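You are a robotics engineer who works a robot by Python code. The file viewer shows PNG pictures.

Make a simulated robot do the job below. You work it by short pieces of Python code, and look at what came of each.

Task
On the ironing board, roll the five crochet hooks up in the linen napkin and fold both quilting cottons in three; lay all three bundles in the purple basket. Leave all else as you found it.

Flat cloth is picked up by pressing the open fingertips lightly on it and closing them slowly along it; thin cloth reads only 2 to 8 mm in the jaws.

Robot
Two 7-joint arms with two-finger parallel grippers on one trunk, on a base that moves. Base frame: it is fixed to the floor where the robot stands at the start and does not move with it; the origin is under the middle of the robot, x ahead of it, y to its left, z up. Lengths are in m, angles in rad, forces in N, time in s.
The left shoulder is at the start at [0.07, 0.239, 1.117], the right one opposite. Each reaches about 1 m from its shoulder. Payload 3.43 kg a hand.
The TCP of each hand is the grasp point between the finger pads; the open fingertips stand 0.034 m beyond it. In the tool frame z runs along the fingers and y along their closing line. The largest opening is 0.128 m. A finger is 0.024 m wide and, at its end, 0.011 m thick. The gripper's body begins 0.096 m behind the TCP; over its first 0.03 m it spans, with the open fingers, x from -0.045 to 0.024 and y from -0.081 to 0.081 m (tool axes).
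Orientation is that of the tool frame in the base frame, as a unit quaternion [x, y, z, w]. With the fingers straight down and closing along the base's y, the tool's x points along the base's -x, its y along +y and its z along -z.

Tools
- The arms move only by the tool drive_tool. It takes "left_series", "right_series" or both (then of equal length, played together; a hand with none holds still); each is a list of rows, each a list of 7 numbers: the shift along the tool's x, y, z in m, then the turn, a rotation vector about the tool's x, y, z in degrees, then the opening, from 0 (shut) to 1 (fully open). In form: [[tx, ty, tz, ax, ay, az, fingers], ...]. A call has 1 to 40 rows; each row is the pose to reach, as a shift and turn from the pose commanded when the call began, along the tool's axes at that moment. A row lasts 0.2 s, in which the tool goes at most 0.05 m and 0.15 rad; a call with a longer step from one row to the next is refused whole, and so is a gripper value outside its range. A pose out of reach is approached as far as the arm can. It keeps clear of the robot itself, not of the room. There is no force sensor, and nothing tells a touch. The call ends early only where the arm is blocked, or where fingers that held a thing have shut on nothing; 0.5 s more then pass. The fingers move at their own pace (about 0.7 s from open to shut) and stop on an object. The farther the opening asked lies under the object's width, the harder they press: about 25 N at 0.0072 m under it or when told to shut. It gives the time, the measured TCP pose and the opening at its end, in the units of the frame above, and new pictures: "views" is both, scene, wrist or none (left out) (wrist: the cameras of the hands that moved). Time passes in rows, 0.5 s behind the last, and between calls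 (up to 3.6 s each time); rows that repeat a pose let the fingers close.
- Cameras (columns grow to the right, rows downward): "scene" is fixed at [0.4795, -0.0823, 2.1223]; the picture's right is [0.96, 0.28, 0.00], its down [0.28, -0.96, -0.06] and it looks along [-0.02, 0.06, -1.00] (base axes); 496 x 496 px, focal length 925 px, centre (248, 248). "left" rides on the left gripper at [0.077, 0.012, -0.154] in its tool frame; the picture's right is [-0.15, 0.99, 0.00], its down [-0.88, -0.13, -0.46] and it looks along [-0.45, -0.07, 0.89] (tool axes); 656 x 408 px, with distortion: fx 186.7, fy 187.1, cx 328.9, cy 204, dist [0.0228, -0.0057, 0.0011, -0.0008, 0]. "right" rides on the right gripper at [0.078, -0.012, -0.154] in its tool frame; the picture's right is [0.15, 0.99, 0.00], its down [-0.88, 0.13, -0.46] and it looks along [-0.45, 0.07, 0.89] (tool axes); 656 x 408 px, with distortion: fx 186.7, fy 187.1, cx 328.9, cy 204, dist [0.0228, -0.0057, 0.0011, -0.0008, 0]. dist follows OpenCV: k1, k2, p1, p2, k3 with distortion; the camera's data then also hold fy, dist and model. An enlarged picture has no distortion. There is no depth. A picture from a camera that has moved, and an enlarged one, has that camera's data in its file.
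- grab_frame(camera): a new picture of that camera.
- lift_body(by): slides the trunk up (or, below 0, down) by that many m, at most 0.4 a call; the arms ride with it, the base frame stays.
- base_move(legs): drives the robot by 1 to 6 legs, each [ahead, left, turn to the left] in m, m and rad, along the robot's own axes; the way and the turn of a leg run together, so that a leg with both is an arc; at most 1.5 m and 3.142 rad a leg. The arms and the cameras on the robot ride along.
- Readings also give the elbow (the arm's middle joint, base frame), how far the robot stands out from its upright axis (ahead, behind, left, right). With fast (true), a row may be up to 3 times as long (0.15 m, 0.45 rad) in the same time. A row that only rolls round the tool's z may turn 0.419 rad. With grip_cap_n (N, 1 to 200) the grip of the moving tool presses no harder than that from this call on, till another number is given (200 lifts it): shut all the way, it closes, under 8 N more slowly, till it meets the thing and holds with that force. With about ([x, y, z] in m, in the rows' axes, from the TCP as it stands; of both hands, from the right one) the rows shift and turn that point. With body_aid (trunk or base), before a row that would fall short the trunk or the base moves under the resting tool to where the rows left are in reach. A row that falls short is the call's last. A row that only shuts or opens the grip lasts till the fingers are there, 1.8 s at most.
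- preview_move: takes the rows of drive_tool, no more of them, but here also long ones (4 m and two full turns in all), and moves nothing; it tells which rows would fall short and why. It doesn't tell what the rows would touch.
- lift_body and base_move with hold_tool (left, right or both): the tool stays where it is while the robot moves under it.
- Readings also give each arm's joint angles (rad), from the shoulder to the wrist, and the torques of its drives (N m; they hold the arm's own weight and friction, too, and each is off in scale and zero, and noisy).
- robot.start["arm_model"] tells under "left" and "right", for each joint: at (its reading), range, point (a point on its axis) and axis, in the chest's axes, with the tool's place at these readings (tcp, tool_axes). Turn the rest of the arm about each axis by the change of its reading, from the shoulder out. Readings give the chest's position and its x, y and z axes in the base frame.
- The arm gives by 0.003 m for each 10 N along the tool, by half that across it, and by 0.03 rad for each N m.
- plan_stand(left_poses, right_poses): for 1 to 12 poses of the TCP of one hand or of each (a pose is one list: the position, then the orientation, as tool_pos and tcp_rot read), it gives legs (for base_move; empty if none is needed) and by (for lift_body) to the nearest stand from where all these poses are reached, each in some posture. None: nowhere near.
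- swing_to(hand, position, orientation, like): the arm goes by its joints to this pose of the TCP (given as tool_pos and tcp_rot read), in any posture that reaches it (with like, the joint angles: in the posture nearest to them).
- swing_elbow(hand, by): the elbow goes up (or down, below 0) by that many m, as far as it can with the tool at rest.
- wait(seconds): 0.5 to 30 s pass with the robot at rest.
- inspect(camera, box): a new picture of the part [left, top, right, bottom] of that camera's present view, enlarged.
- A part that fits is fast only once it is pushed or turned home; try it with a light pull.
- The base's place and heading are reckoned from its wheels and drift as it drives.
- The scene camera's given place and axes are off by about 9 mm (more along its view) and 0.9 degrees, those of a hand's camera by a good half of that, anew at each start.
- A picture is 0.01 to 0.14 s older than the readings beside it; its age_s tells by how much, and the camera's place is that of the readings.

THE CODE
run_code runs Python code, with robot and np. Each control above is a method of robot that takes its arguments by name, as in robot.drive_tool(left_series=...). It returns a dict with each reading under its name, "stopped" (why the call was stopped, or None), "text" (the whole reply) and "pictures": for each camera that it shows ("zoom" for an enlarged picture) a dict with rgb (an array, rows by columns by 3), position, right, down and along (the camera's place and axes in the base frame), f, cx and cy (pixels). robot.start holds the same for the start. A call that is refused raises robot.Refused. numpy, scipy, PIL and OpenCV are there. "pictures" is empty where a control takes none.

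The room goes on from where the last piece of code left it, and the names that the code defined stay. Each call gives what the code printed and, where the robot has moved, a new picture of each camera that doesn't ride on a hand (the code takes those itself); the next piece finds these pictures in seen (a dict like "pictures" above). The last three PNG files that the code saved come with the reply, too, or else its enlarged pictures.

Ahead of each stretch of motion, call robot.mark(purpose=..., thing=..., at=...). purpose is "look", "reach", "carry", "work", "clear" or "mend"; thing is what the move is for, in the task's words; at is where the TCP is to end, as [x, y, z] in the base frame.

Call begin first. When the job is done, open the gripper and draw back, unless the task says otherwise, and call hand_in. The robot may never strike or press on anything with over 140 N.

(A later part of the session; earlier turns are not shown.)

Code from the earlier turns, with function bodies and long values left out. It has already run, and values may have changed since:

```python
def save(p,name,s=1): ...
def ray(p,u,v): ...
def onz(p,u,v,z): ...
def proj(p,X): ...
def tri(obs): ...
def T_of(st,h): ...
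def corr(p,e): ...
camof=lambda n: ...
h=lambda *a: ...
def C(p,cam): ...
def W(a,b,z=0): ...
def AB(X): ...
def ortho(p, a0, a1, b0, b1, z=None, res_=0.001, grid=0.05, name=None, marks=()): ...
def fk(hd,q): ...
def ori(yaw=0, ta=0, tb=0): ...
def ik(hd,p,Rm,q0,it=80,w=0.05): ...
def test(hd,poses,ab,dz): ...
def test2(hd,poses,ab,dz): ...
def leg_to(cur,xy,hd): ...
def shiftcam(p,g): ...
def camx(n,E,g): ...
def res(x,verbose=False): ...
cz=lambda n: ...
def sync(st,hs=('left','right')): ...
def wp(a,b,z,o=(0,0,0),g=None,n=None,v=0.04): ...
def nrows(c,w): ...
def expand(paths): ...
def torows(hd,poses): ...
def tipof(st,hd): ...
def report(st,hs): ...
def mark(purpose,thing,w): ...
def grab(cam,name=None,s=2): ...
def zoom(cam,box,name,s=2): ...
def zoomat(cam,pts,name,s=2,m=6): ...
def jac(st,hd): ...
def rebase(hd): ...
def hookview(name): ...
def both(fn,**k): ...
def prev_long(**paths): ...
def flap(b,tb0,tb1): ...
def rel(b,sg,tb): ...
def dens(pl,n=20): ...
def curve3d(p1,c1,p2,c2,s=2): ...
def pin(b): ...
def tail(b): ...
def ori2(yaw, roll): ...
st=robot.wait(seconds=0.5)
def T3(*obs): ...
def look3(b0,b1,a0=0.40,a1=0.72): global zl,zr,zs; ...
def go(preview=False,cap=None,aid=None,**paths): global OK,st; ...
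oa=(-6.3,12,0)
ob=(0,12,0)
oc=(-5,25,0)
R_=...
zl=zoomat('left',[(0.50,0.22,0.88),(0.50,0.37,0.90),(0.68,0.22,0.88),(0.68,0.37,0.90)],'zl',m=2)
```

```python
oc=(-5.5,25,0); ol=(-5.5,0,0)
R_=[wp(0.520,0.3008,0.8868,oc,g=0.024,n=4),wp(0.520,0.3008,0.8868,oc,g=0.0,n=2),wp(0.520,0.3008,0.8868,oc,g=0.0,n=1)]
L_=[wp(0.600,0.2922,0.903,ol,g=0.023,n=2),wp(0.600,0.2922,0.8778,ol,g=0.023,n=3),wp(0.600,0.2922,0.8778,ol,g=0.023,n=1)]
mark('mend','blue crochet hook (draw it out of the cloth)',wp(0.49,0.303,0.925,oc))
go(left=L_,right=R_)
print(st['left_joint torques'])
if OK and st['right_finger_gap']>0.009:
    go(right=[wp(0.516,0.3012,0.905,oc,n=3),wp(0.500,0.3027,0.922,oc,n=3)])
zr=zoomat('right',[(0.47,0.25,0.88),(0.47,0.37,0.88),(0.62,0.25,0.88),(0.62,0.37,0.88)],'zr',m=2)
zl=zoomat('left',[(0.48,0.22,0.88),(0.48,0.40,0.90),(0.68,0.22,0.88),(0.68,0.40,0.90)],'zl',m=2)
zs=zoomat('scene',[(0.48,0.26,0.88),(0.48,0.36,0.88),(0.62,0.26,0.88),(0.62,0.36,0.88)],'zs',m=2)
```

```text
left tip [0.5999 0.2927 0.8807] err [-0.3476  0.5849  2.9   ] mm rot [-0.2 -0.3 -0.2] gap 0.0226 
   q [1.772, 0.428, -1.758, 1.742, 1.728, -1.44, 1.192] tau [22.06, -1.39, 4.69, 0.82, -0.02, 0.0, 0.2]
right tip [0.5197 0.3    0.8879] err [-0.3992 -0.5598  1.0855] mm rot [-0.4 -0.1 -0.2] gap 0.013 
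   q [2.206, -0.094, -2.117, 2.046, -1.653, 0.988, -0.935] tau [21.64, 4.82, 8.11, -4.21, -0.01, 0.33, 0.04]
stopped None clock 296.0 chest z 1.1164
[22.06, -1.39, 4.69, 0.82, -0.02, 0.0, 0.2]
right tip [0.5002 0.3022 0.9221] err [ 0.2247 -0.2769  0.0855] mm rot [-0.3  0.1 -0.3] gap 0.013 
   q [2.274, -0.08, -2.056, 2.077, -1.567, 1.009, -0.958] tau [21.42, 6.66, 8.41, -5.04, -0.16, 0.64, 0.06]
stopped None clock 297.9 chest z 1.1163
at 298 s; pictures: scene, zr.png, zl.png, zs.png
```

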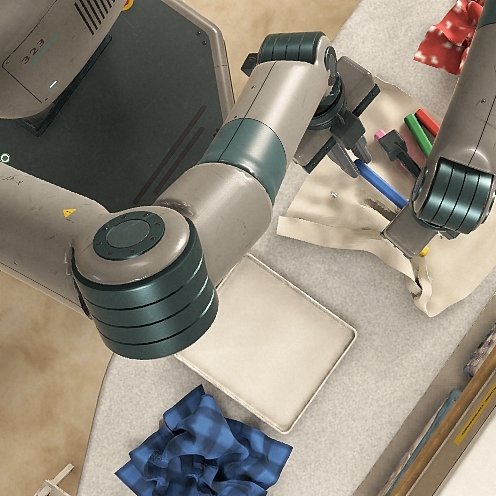

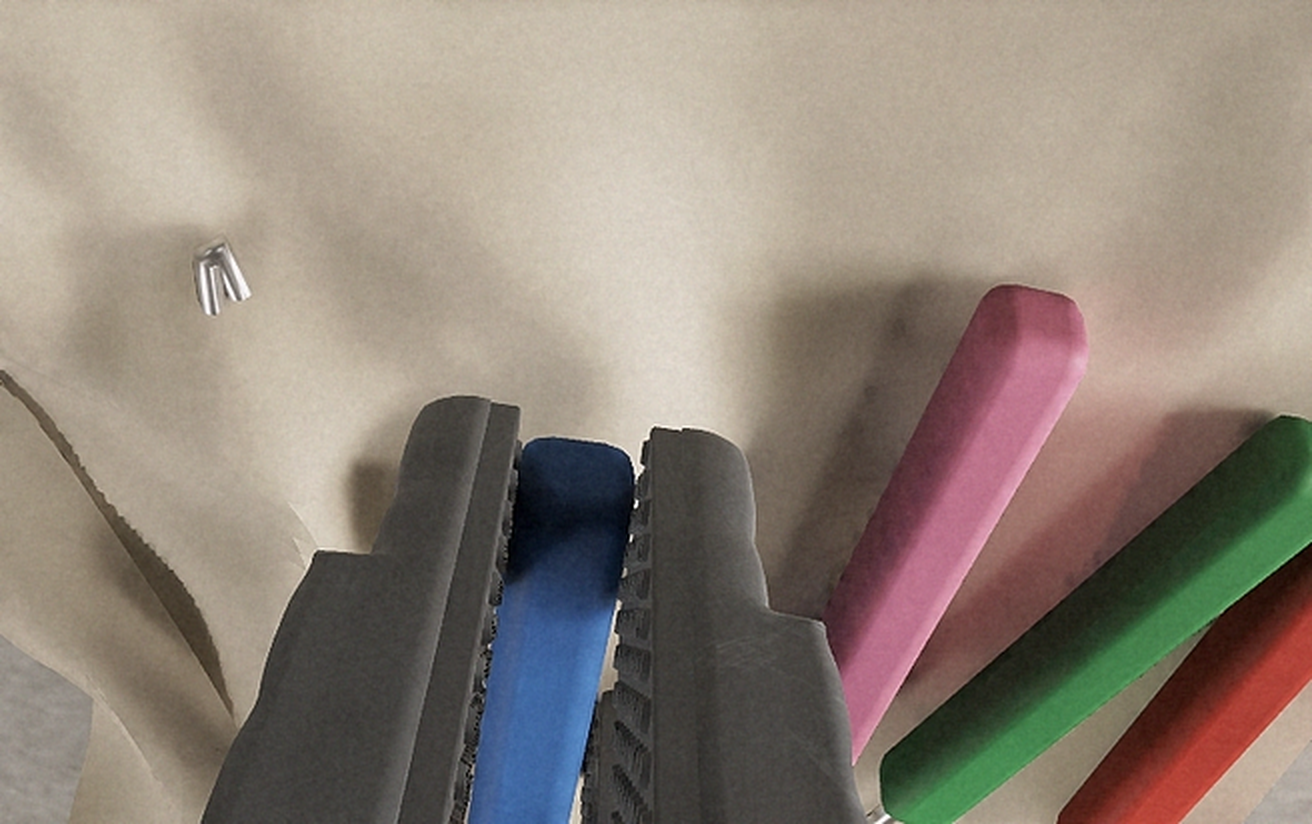

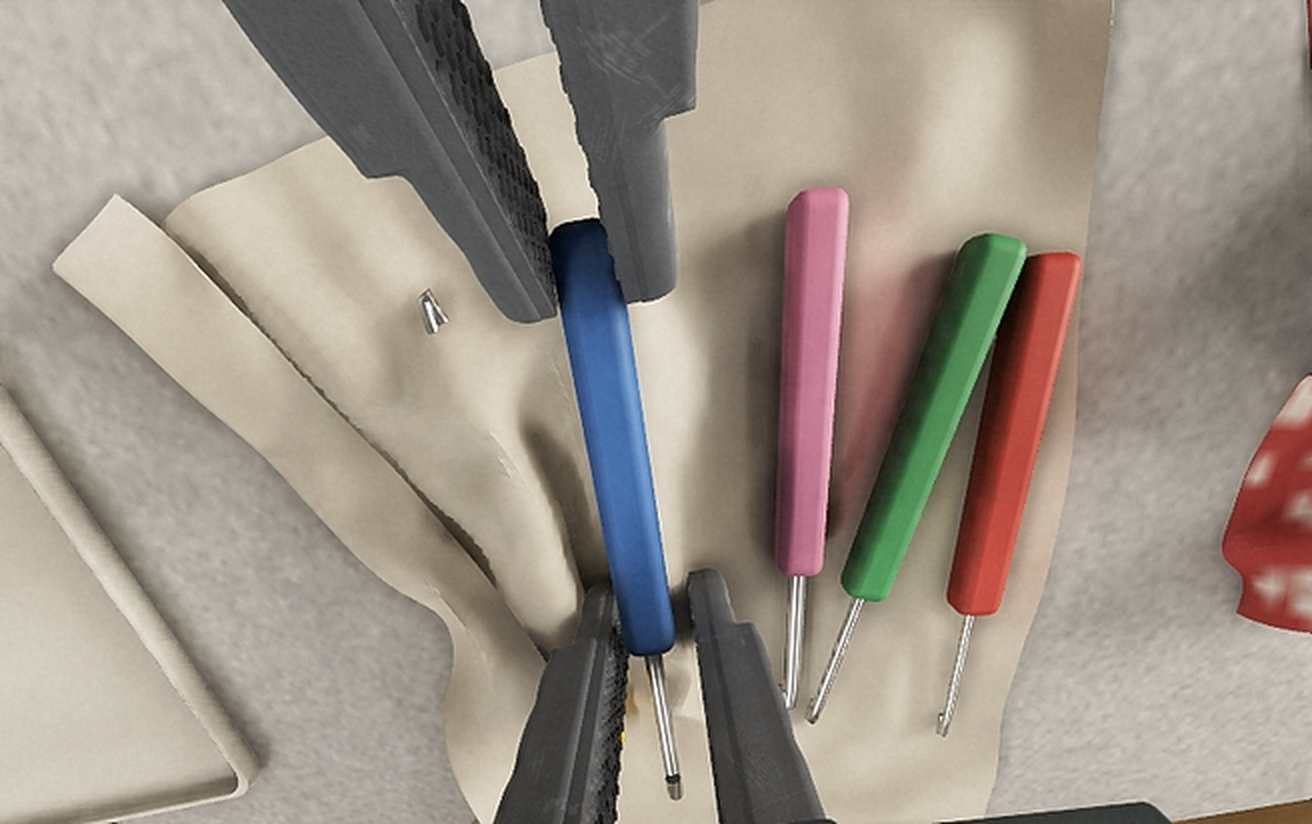

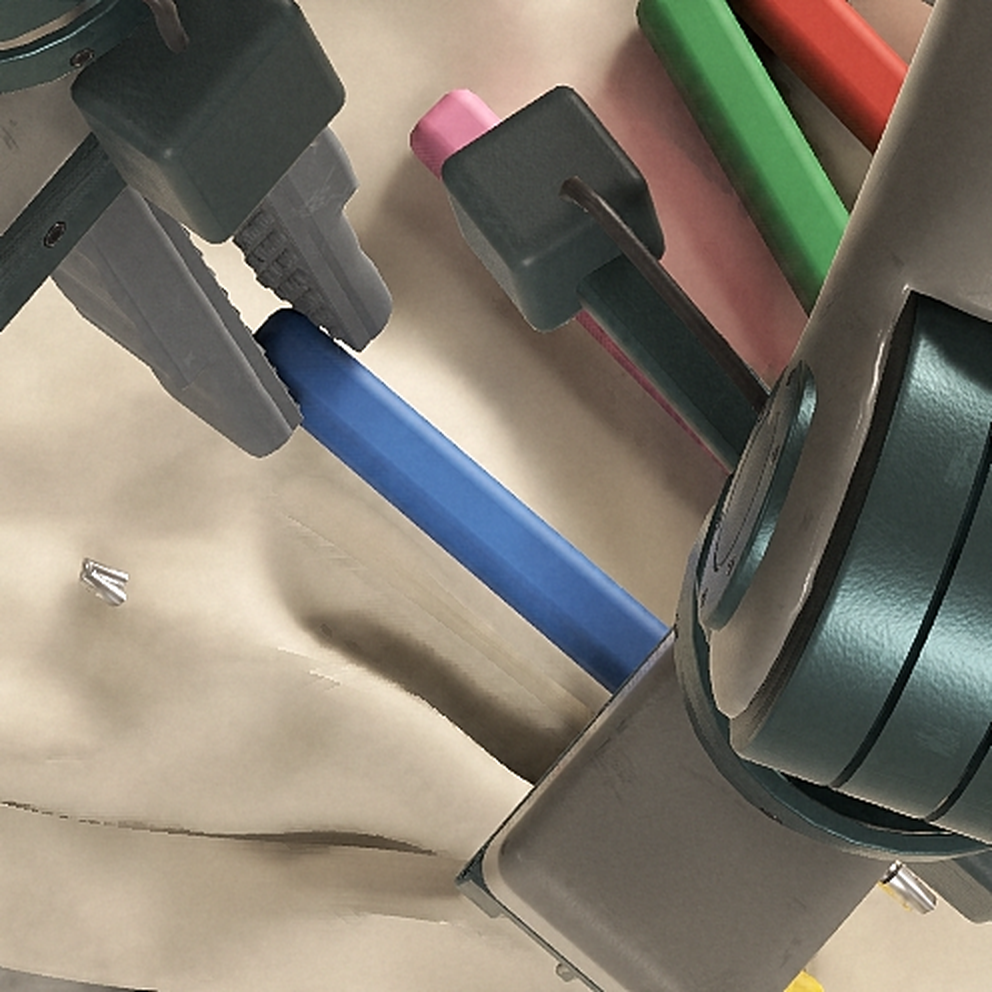

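```python
def P(p,u,v,z): return AB(onz(p,*h(u,v),z)).round(4)
print('pink',P(zl,818,195,0.89),P(zl,800,575,0.887),'green',P(zl,992,243,0.89),P(zl,860,600,0.887),'red',P(zl,1055,258,0.89),P(zl,970,614,0.887))
od=(-3,25,0)
L_=[wp(0.603,0.292,0.915,ol,g=0.034,n=2),wp(0.625,0.290,0.945,(-5,-8,0),g=0.034,n=2),wp(0.640,0.255,0.935,(-5,-24,0),g=0.026,n=3)]
R_=[wp(0.500,0.3027,0.922,oc,n=2),wp(0.503,0.3035,0.918,oc,n=2),wp(0.517,0.3105,0.8885,od,n=3)]
mark('mend','blue crochet hook (lay it beside the pink one)',R_[-1])
go(left=L_,right=R_)
if OK: go(right=[wp(0.517,0.3105,0.888,od,g=0.024,n=2),wp(0.512,0.3105,0.915,od,g=0.03,n=2),wp(0.535,0.34,0.925,(-4,10,0),g=0.10,n=4)])
zr=zoomat('right',[(0.47,0.22,0.88),(0.47,0.44,0.88),(0.62,0.22,0.88),(0.62,0.44,0.88)],'zr',m=2)
zl=zoomat('left',[(0.52,0.20,0.88),(0.52,0.42,0.90),(0.70,0.20,0.88),(0.70,0.42,0.90)],'zl',m=2)
```

```text
pink [0.5008 0.3572 0.89  ] [0.5973 0.3406 0.887 ] green [0.5208 0.3972 0.89  ] [0.6107 0.3583 0.887 ] red [0.5279 0.4123 0.89  ] [0.6245 0.3928 0.887 ]
left tip [0.6402 0.2558 0.9353] err [0.2172 0.8272 0.3395] mm rot [ 0. -0. -0.] gap 0.0263 
   q [1.728, 0.147, -1.696, 1.002, 2.073, -1.84, 0.805] tau [29.62, -0.75, 5.74, 0.34, 0.69, -0.32, 0.08]
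right tip [0.5167 0.3096 0.8886] err [-0.4162 -0.7127  0.0855] mm rot [-0.4 -0.  -0.1] gap 0.013 
   q [2.208, -0.115, -2.107, 2.035, -1.642, 0.991, -0.974] tau [21.82, 5.6, 8.22, -5.13, -0.03, 0.54, 0.04]
stopped None clock 300.1 chest z 1.1168
right tip [0.5351 0.3389 0.925 ] err [ 0.142  -0.745   0.0165] mm rot [-0.6  0.3  0. ] gap 0.1003 
   q [2.121, -0.063, -1.984, 1.721, -1.23, 1.117, -1.456] tau [24.2, 5.33, 9.85, -6.26, -0.03, 0.22, 0.08]
stopped None clock 302.5 chest z 1.1174
at 302 s; pictures: scene, zr.png, zl.png
```

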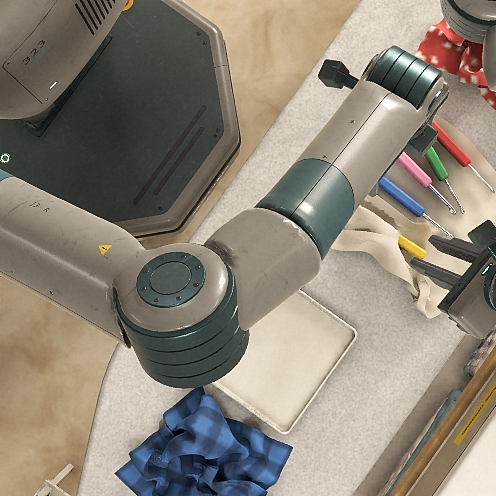

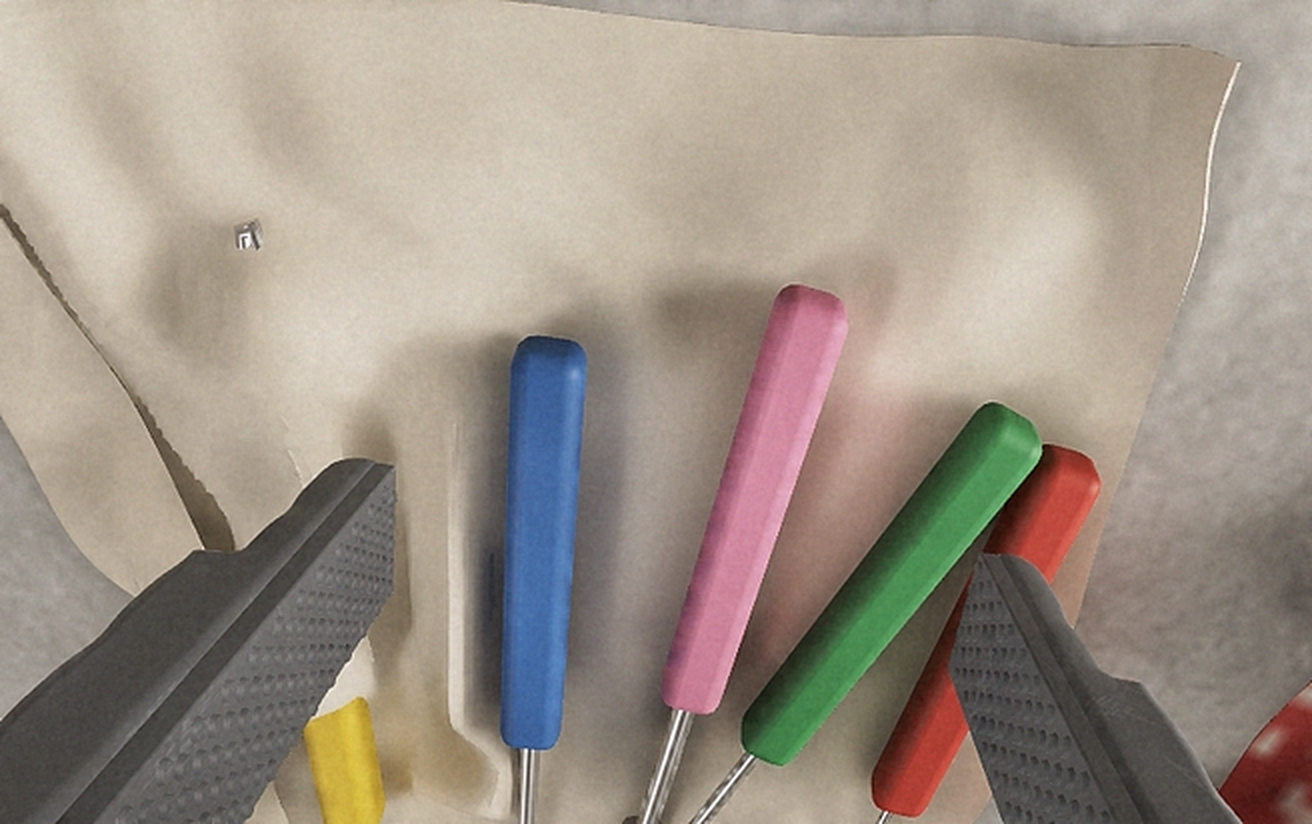

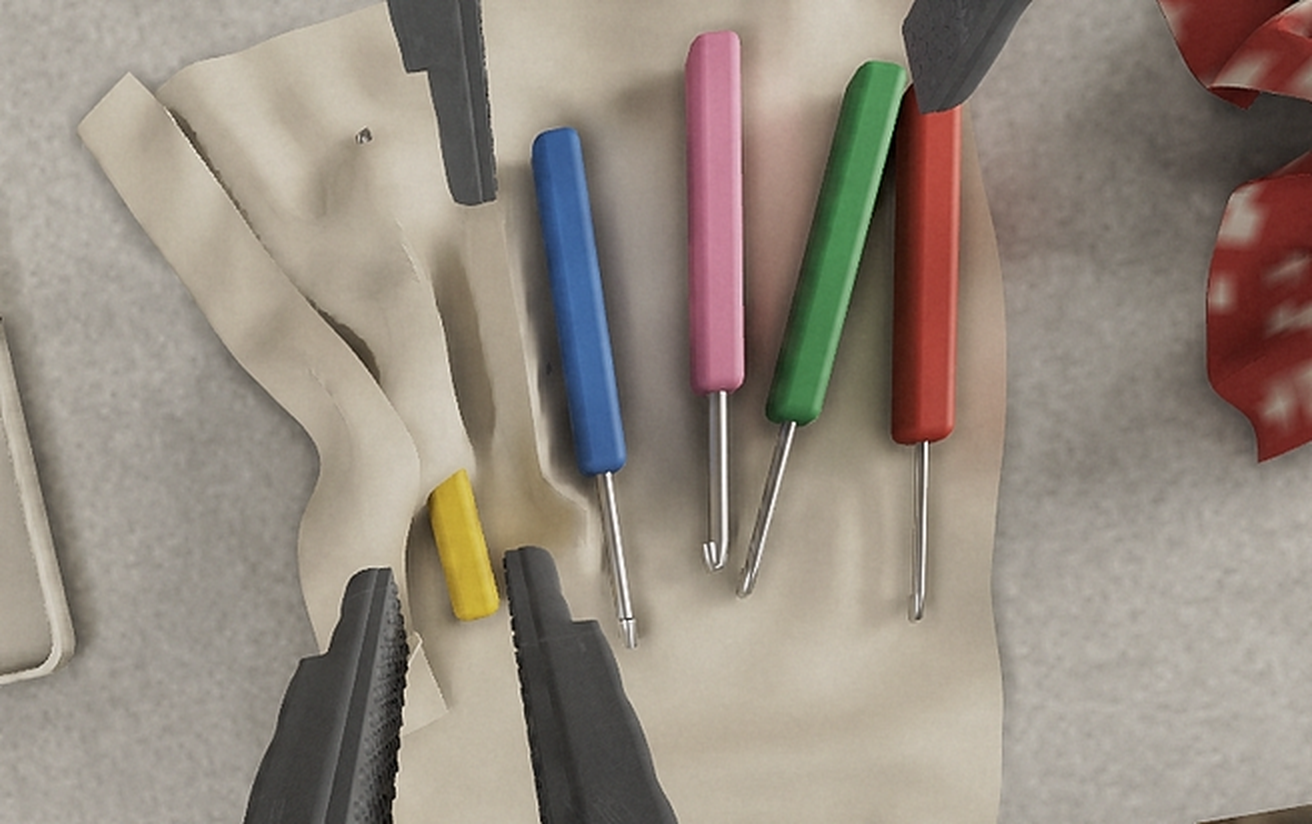

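```python
print('blue',P(zl,555,135,0.89),P(zl,603,473,0.887),'red',P(zl,932,110,0.89),P(zl,921,442,0.887))
print('yellow',P(zl,480,615,0.892),P(zl,447,490,0.895), 'tip',T3((zl,363,130),(zr,250,222)))
og=(-5,15,0); oh=(0,15,0)
R_=[wp(0.564,0.357,0.915,og,g=0.128,n=2),wp(0.564,0.357,0.8885,og,g=0.128,n=2),wp(0.564,0.326,0.8885,oh,g=0.062,n=6),wp(0.564,0.326,0.8885,oh,g=0.074,n=1),wp(0.556,0.324,0.92,oh,g=0.074,n=2),wp(0.540,0.254,0.92,(-5,4,0),g=0.024,n=4)]
mark('mend','crochet hooks (line them up)',R_[2])
go(right=R_)
zr=zoomat('right',[(0.47,0.18,0.88),(0.47,0.38,0.88),(0.62,0.18,0.88),(0.62,0.38,0.88)],'zr',m=2)
zl=zoomat('left',[(0.52,0.20,0.88),(0.52,0.42,0.90),(0.70,0.20,0.88),(0.70,0.42,0.90)],'zl',m=2)
ortho(zl,0.47,0.69,0.18,0.44,z=0.89,res_=0.0003,grid=0.01,name='o.png')
```

```text
blue [0.5152 0.309  0.89  ] [0.6121 0.3033 0.887 ] red [0.5361 0.4096 0.89  ] [0.624  0.3923 0.887 ]
yellow [0.6456 0.2588 0.892 ] [0.6076 0.2573 0.895 ] tip (array([0.4954, 0.2552, 0.8834]), [0.0006, 0.0006])
right tip [0.5396 0.2531 0.9208] err [-0.3145 -0.7224  0.7828] mm rot [-0.2  0.2 -0.2] gap 0.0245 
   q [2.114, 0.129, -2.032, 1.815, -1.169, 1.115, -1.574] tau [24.53, 2.39, 9.94, -5.74, 0.26, 0.38, 0.02]
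stopped None clock 306.7 chest z 1.1171
at 307 s; pictures: scene, zr.png, zl.png, o.png
```

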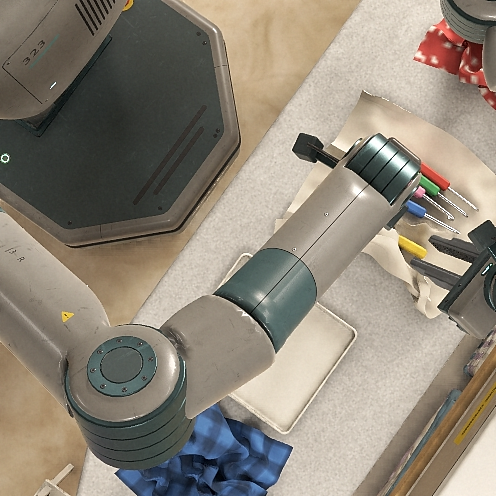

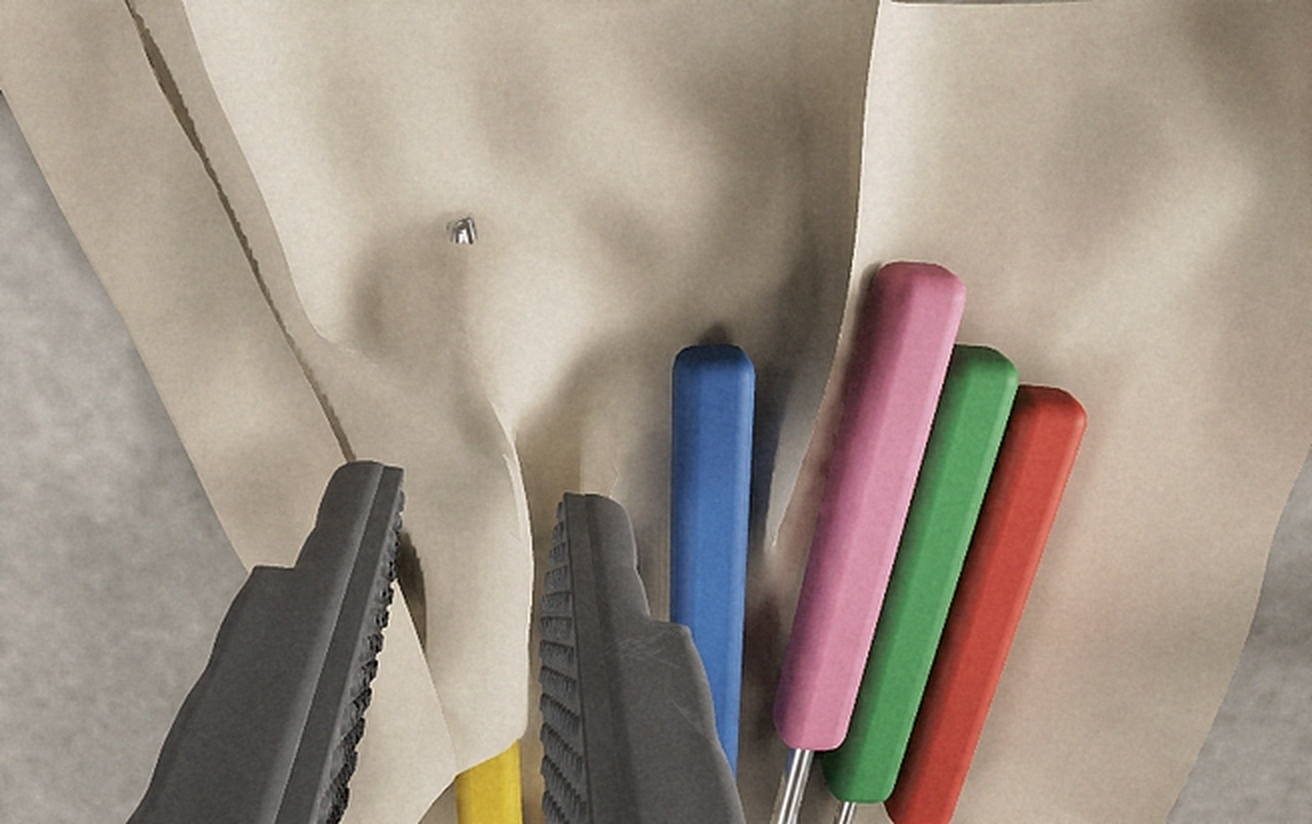

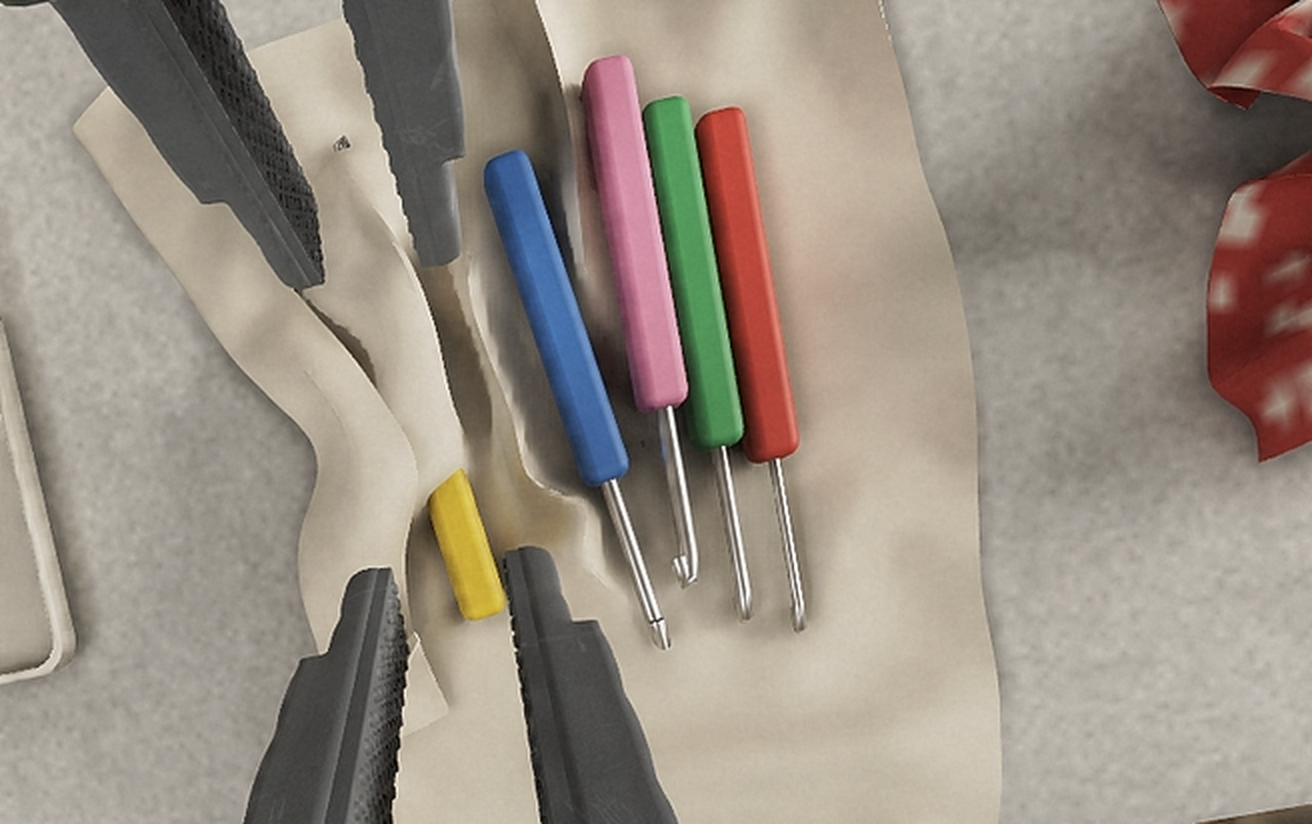

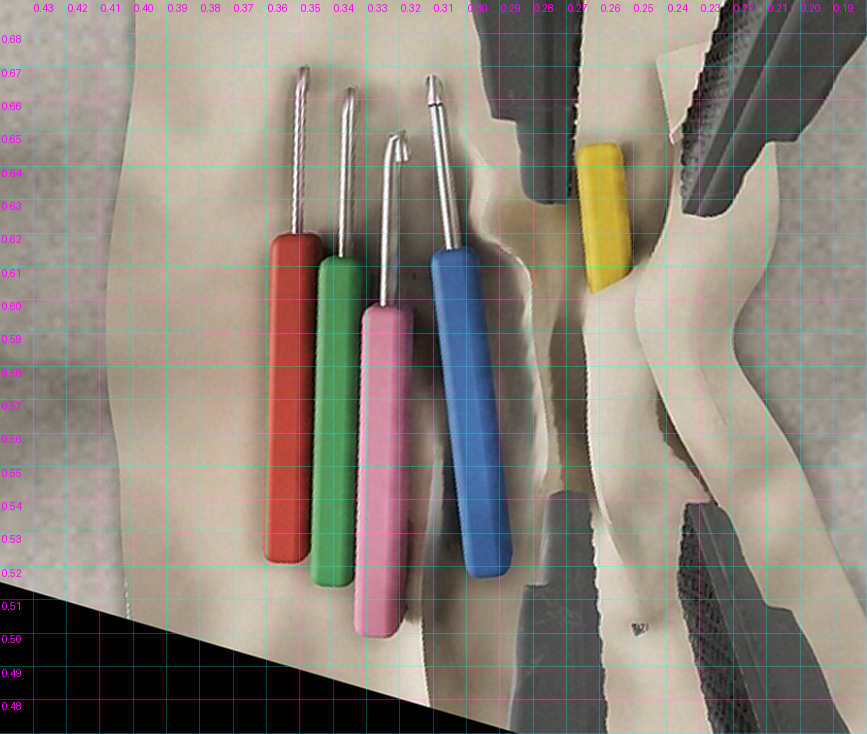

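```python
ol=(1.6,-24,0); orr=(1.6,3,0)
L_=[wp(0.634,0.2595,0.912,ol,g=0.023,n=2),wp(0.632,0.2595,0.8878,ol,g=0.023,n=3),wp(0.632,0.2595,0.8878,ol,g=0.0,n=2),wp(0.632,0.2595,0.8878,ol,g=0.0,n=1)]
R_=[wp(0.556,0.2572,0.912,orr,g=0.023,n=2),wp(0.556,0.2572,0.8785,orr,g=0.023,n=3),wp(0.556,0.2572,0.8785,orr,n=2),wp(0.556,0.2572,0.8785,orr,n=1)]
mark('mend','yellow crochet hook (draw it out of the cloth)',wp(0.65,0.26,0.925,ol))
go(left=L_,right=R_)
if OK and st['left_finger_gap']>0.009:
    go(left=[wp(0.636,0.2596,0.906,ol,n=3),wp(0.650,0.260,0.923,ol,n=3)])
zr=zoomat('right',[(0.47,0.18,0.88),(0.47,0.38,0.88),(0.62,0.18,0.88),(0.62,0.38,0.88)],'zr',m=2)
zl=zoomat('left',[(0.52,0.20,0.88),(0.52,0.42,0.90),(0.70,0.20,0.88),(0.70,0.42,0.90)],'zl',m=2)
```

```text
left tip [0.6314 0.2598 0.888 ] err [-0.5266  0.3304  0.1395] mm rot [-0.1  0.1 -0. ] gap 0.013 
   q [1.684, 0.178, -1.747, 1.079, 2.068, -1.749, 0.93] tau [29.68, -0.95, 6.07, 0.13, 0.66, -0.28, 0.03]
right tip [0.556  0.2557 0.8811] err [ 0.0247 -1.2531  2.6466] mm rot [-0.3  0.2  0. ] gap 0.0226 
   q [2.019, 0.115, -2.046, 1.758, -1.227, 1.114, -1.709] tau [24.08, 0.67, 9.24, -3.94, 0.27, -0.09, 0.15]
stopped None clock 309.1 chest z 1.1171
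left tip [0.6503 0.2604 0.9231] err [0.2485 0.4113 0.1395] mm rot [-0.1  0.  -0. ] gap 0.013 
   q [1.717, 0.136, -1.723, 0.955, 2.073, -1.829, 0.873] tau [30.35, -0.11, 5.07, -0.11, 0.46, -0.43, -0.01]
stopped None clock 312.0 chest z 1.1171
at 313 s; pictures: scene, zr.png, zl.png
```

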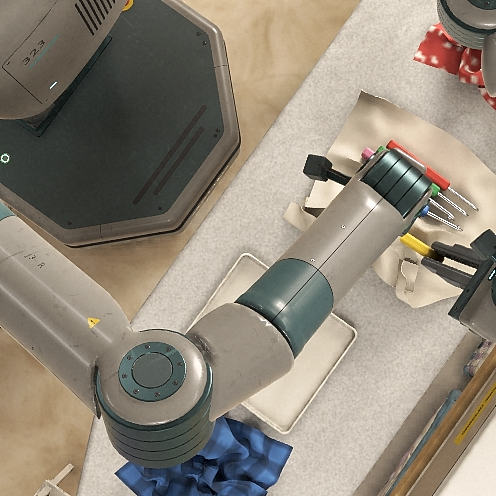

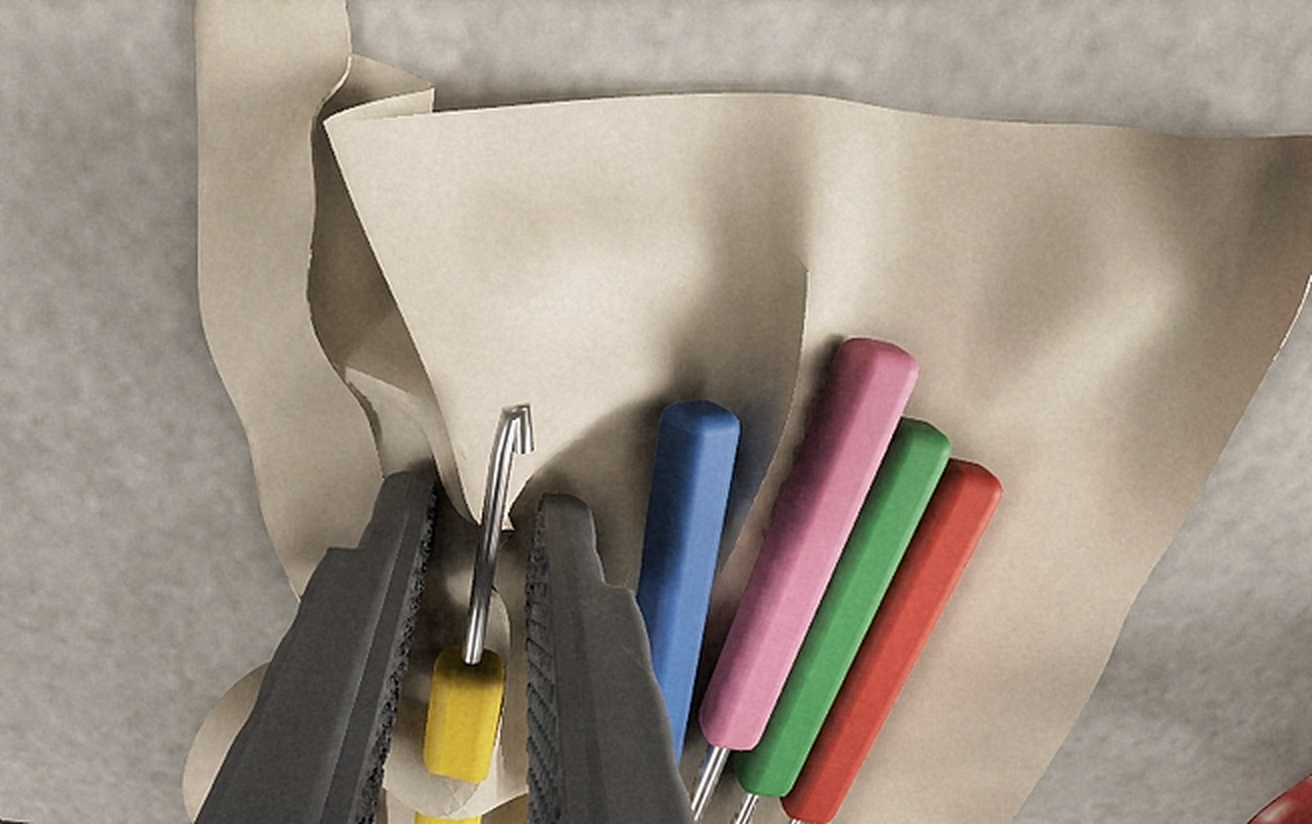

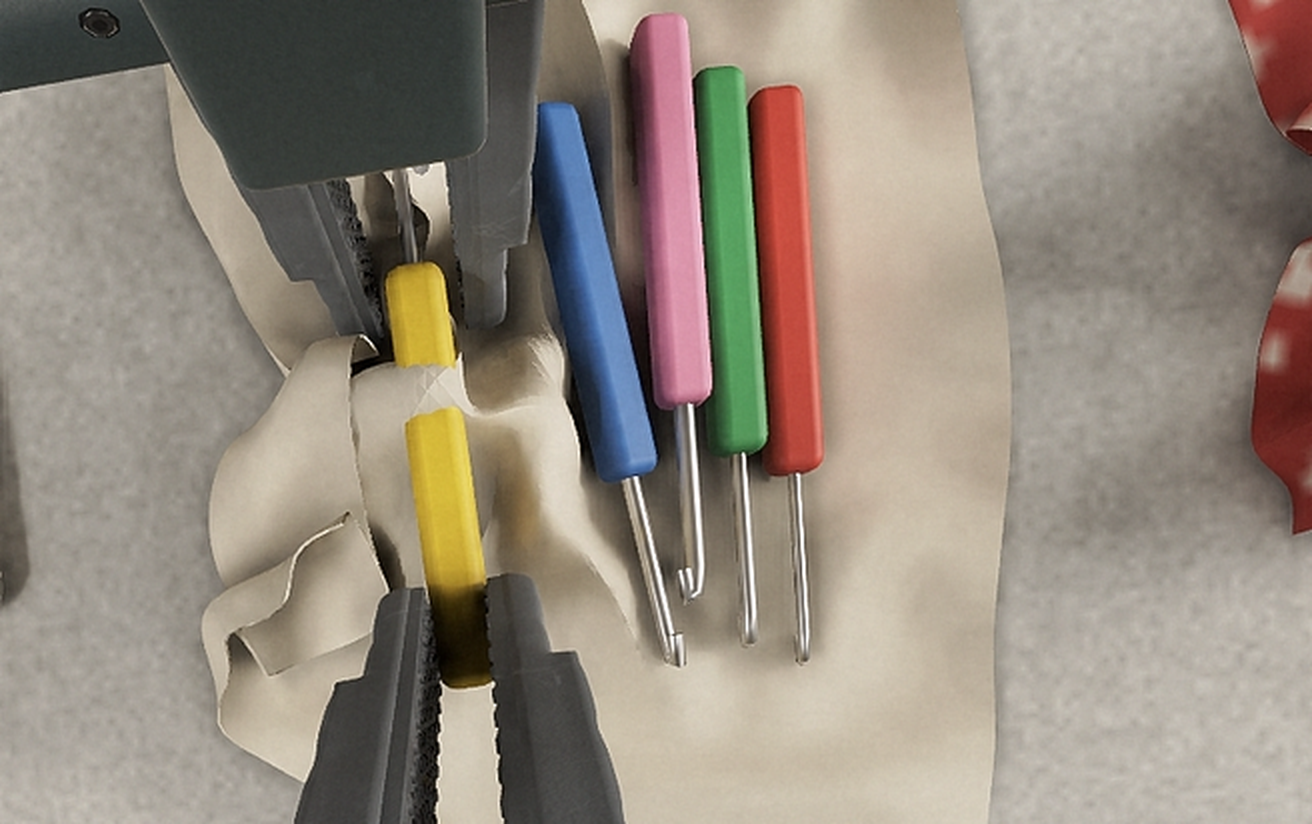

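```python
go(left=[wp(0.670,0.2605,0.938,(1.6,-19,0),n=3),wp(0.690,0.261,0.955,(1.6,-15,0),n=3)])
zr=zoomat('right',[(0.47,0.18,0.88),(0.47,0.38,0.88),(0.62,0.18,0.88),(0.62,0.38,0.88)],'zr',m=2)
zl=zoomat('left',[(0.52,0.20,0.88),(0.52,0.42,0.90),(0.72,0.20,0.88),(0.72,0.42,0.90)],'zl',m=2)
```

```text
left tip [0.6895 0.2611 0.955 ] err [-0.4744 -0.0148 -0.0415] mm rot [ 0.1  0.1 -0.1] gap 0.013 
   q [1.777, 0.126, -1.709, 0.923, 1.986, -1.785, 0.84] tau [31.49, 0.69, 5.39, -0.47, 0.45, -0.1, 0.08]
stopped None clock 314.4 chest z 1.1172
at 318 s; pictures: scene, zr.png, zl.png
```

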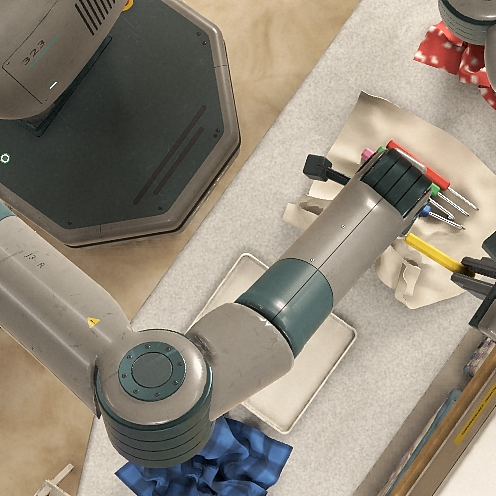

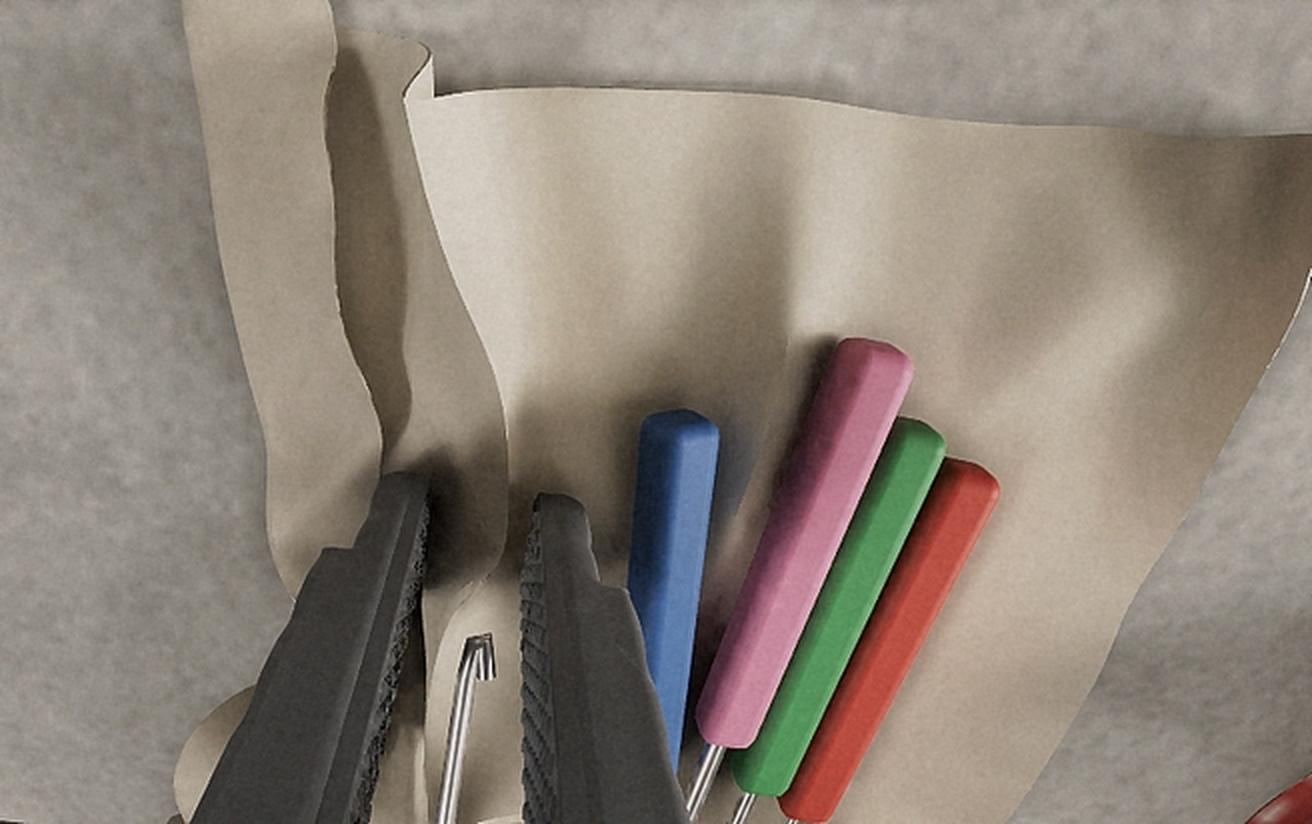

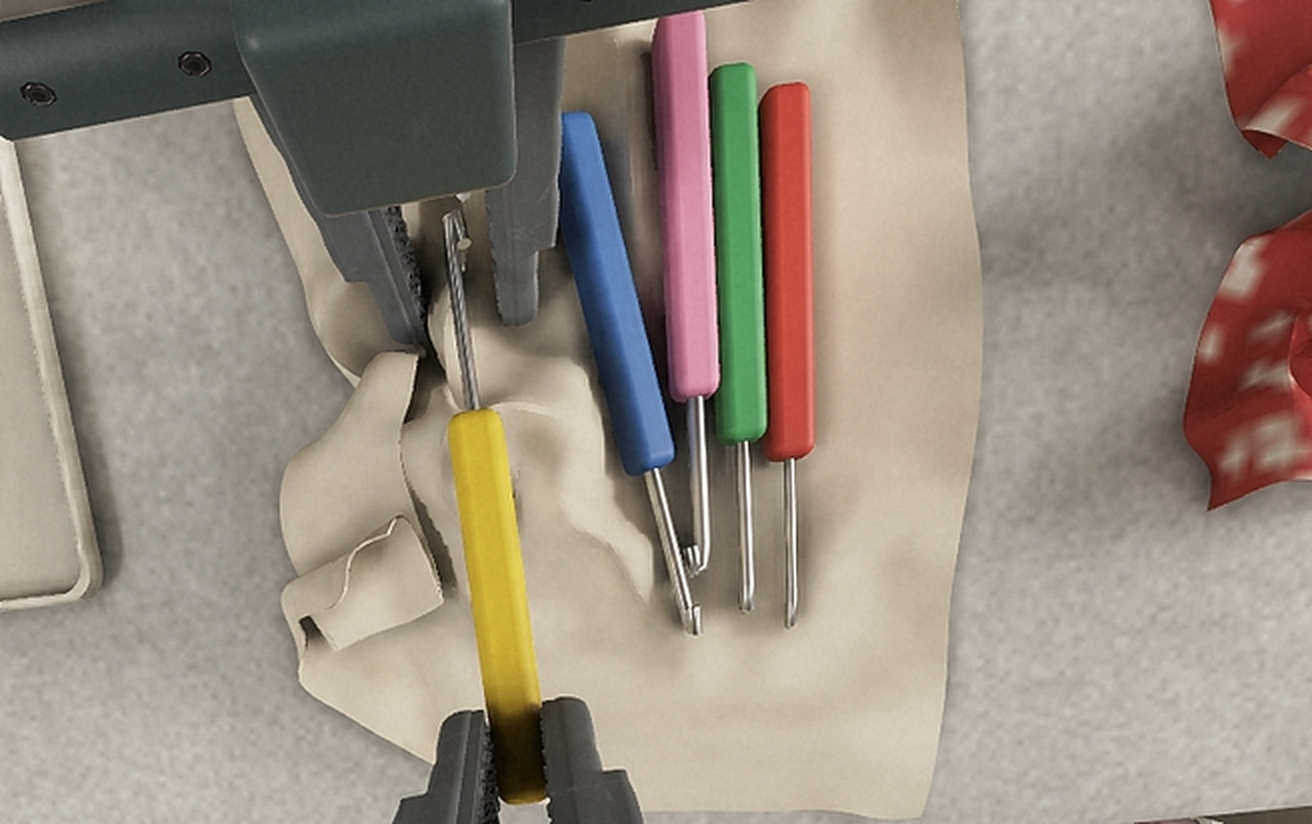

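```python
ol2=(1.6,-20,0)
L_=[wp(0.692,0.238,0.952,(1.6,-16,0),n=3),wp(0.694,0.238,0.95,(1.6,-16,0),n=1),wp(0.690,0.242,0.945,(1.6,-18,0),n=2),wp(0.640,0.262,0.92,(1.6,-24,0),n=4)]
R_=[wp(0.556,0.234,0.8795,orr,n=3),wp(0.550,0.234,0.892,orr,n=1),wp(0.505,0.236,0.925,orr,g=0.03,n=2),wp(0.465,0.37,0.935,(0,0,0),g=0.055,n=4)]
mark('mend','napkin (smooth it)',R_[0])
go(left=L_,right=R_)
zr=zoomat('right',[(0.42,0.25,0.88),(0.42,0.44,0.88),(0.60,0.25,0.88),(0.60,0.44,0.88)],'zr',m=2)
zl=zoomat('left',[(0.52,0.18,0.88),(0.52,0.42,0.90),(0.72,0.18,0.88),(0.72,0.42,0.90)],'zl',m=2)
ortho(zl,0.45,0.73,0.16,0.44,z=0.888,res_=0.0003,grid=0.01,name='o.png')
```

```text
left tip [0.6395 0.2626 0.9195] err [-0.514   0.3835 -0.4605] mm rot [ 0.2 -0.  -0.2] gap 0.013 
   q [1.717, 0.164, -1.719, 1.028, 2.073, -1.812, 0.911] tau [29.66, -0.35, 5.49, 0.19, 0.68, -0.19, 0.12]
right tip [0.4648 0.3693 0.9347] err [-0.181  -0.3963 -0.3   ] mm rot [-0.5  0.2 -0.3] gap 0.0554 
   q [2.112, -0.11, -1.904, 1.698, -1.044, 1.173, -1.534] tau [22.96, 6.21, 10.34, -5.62, 0.11, 0.19, 0.09]
stopped None clock 320.8 chest z 1.117
at 321 s; pictures: scene, zr.png, zl.png, o.png
```

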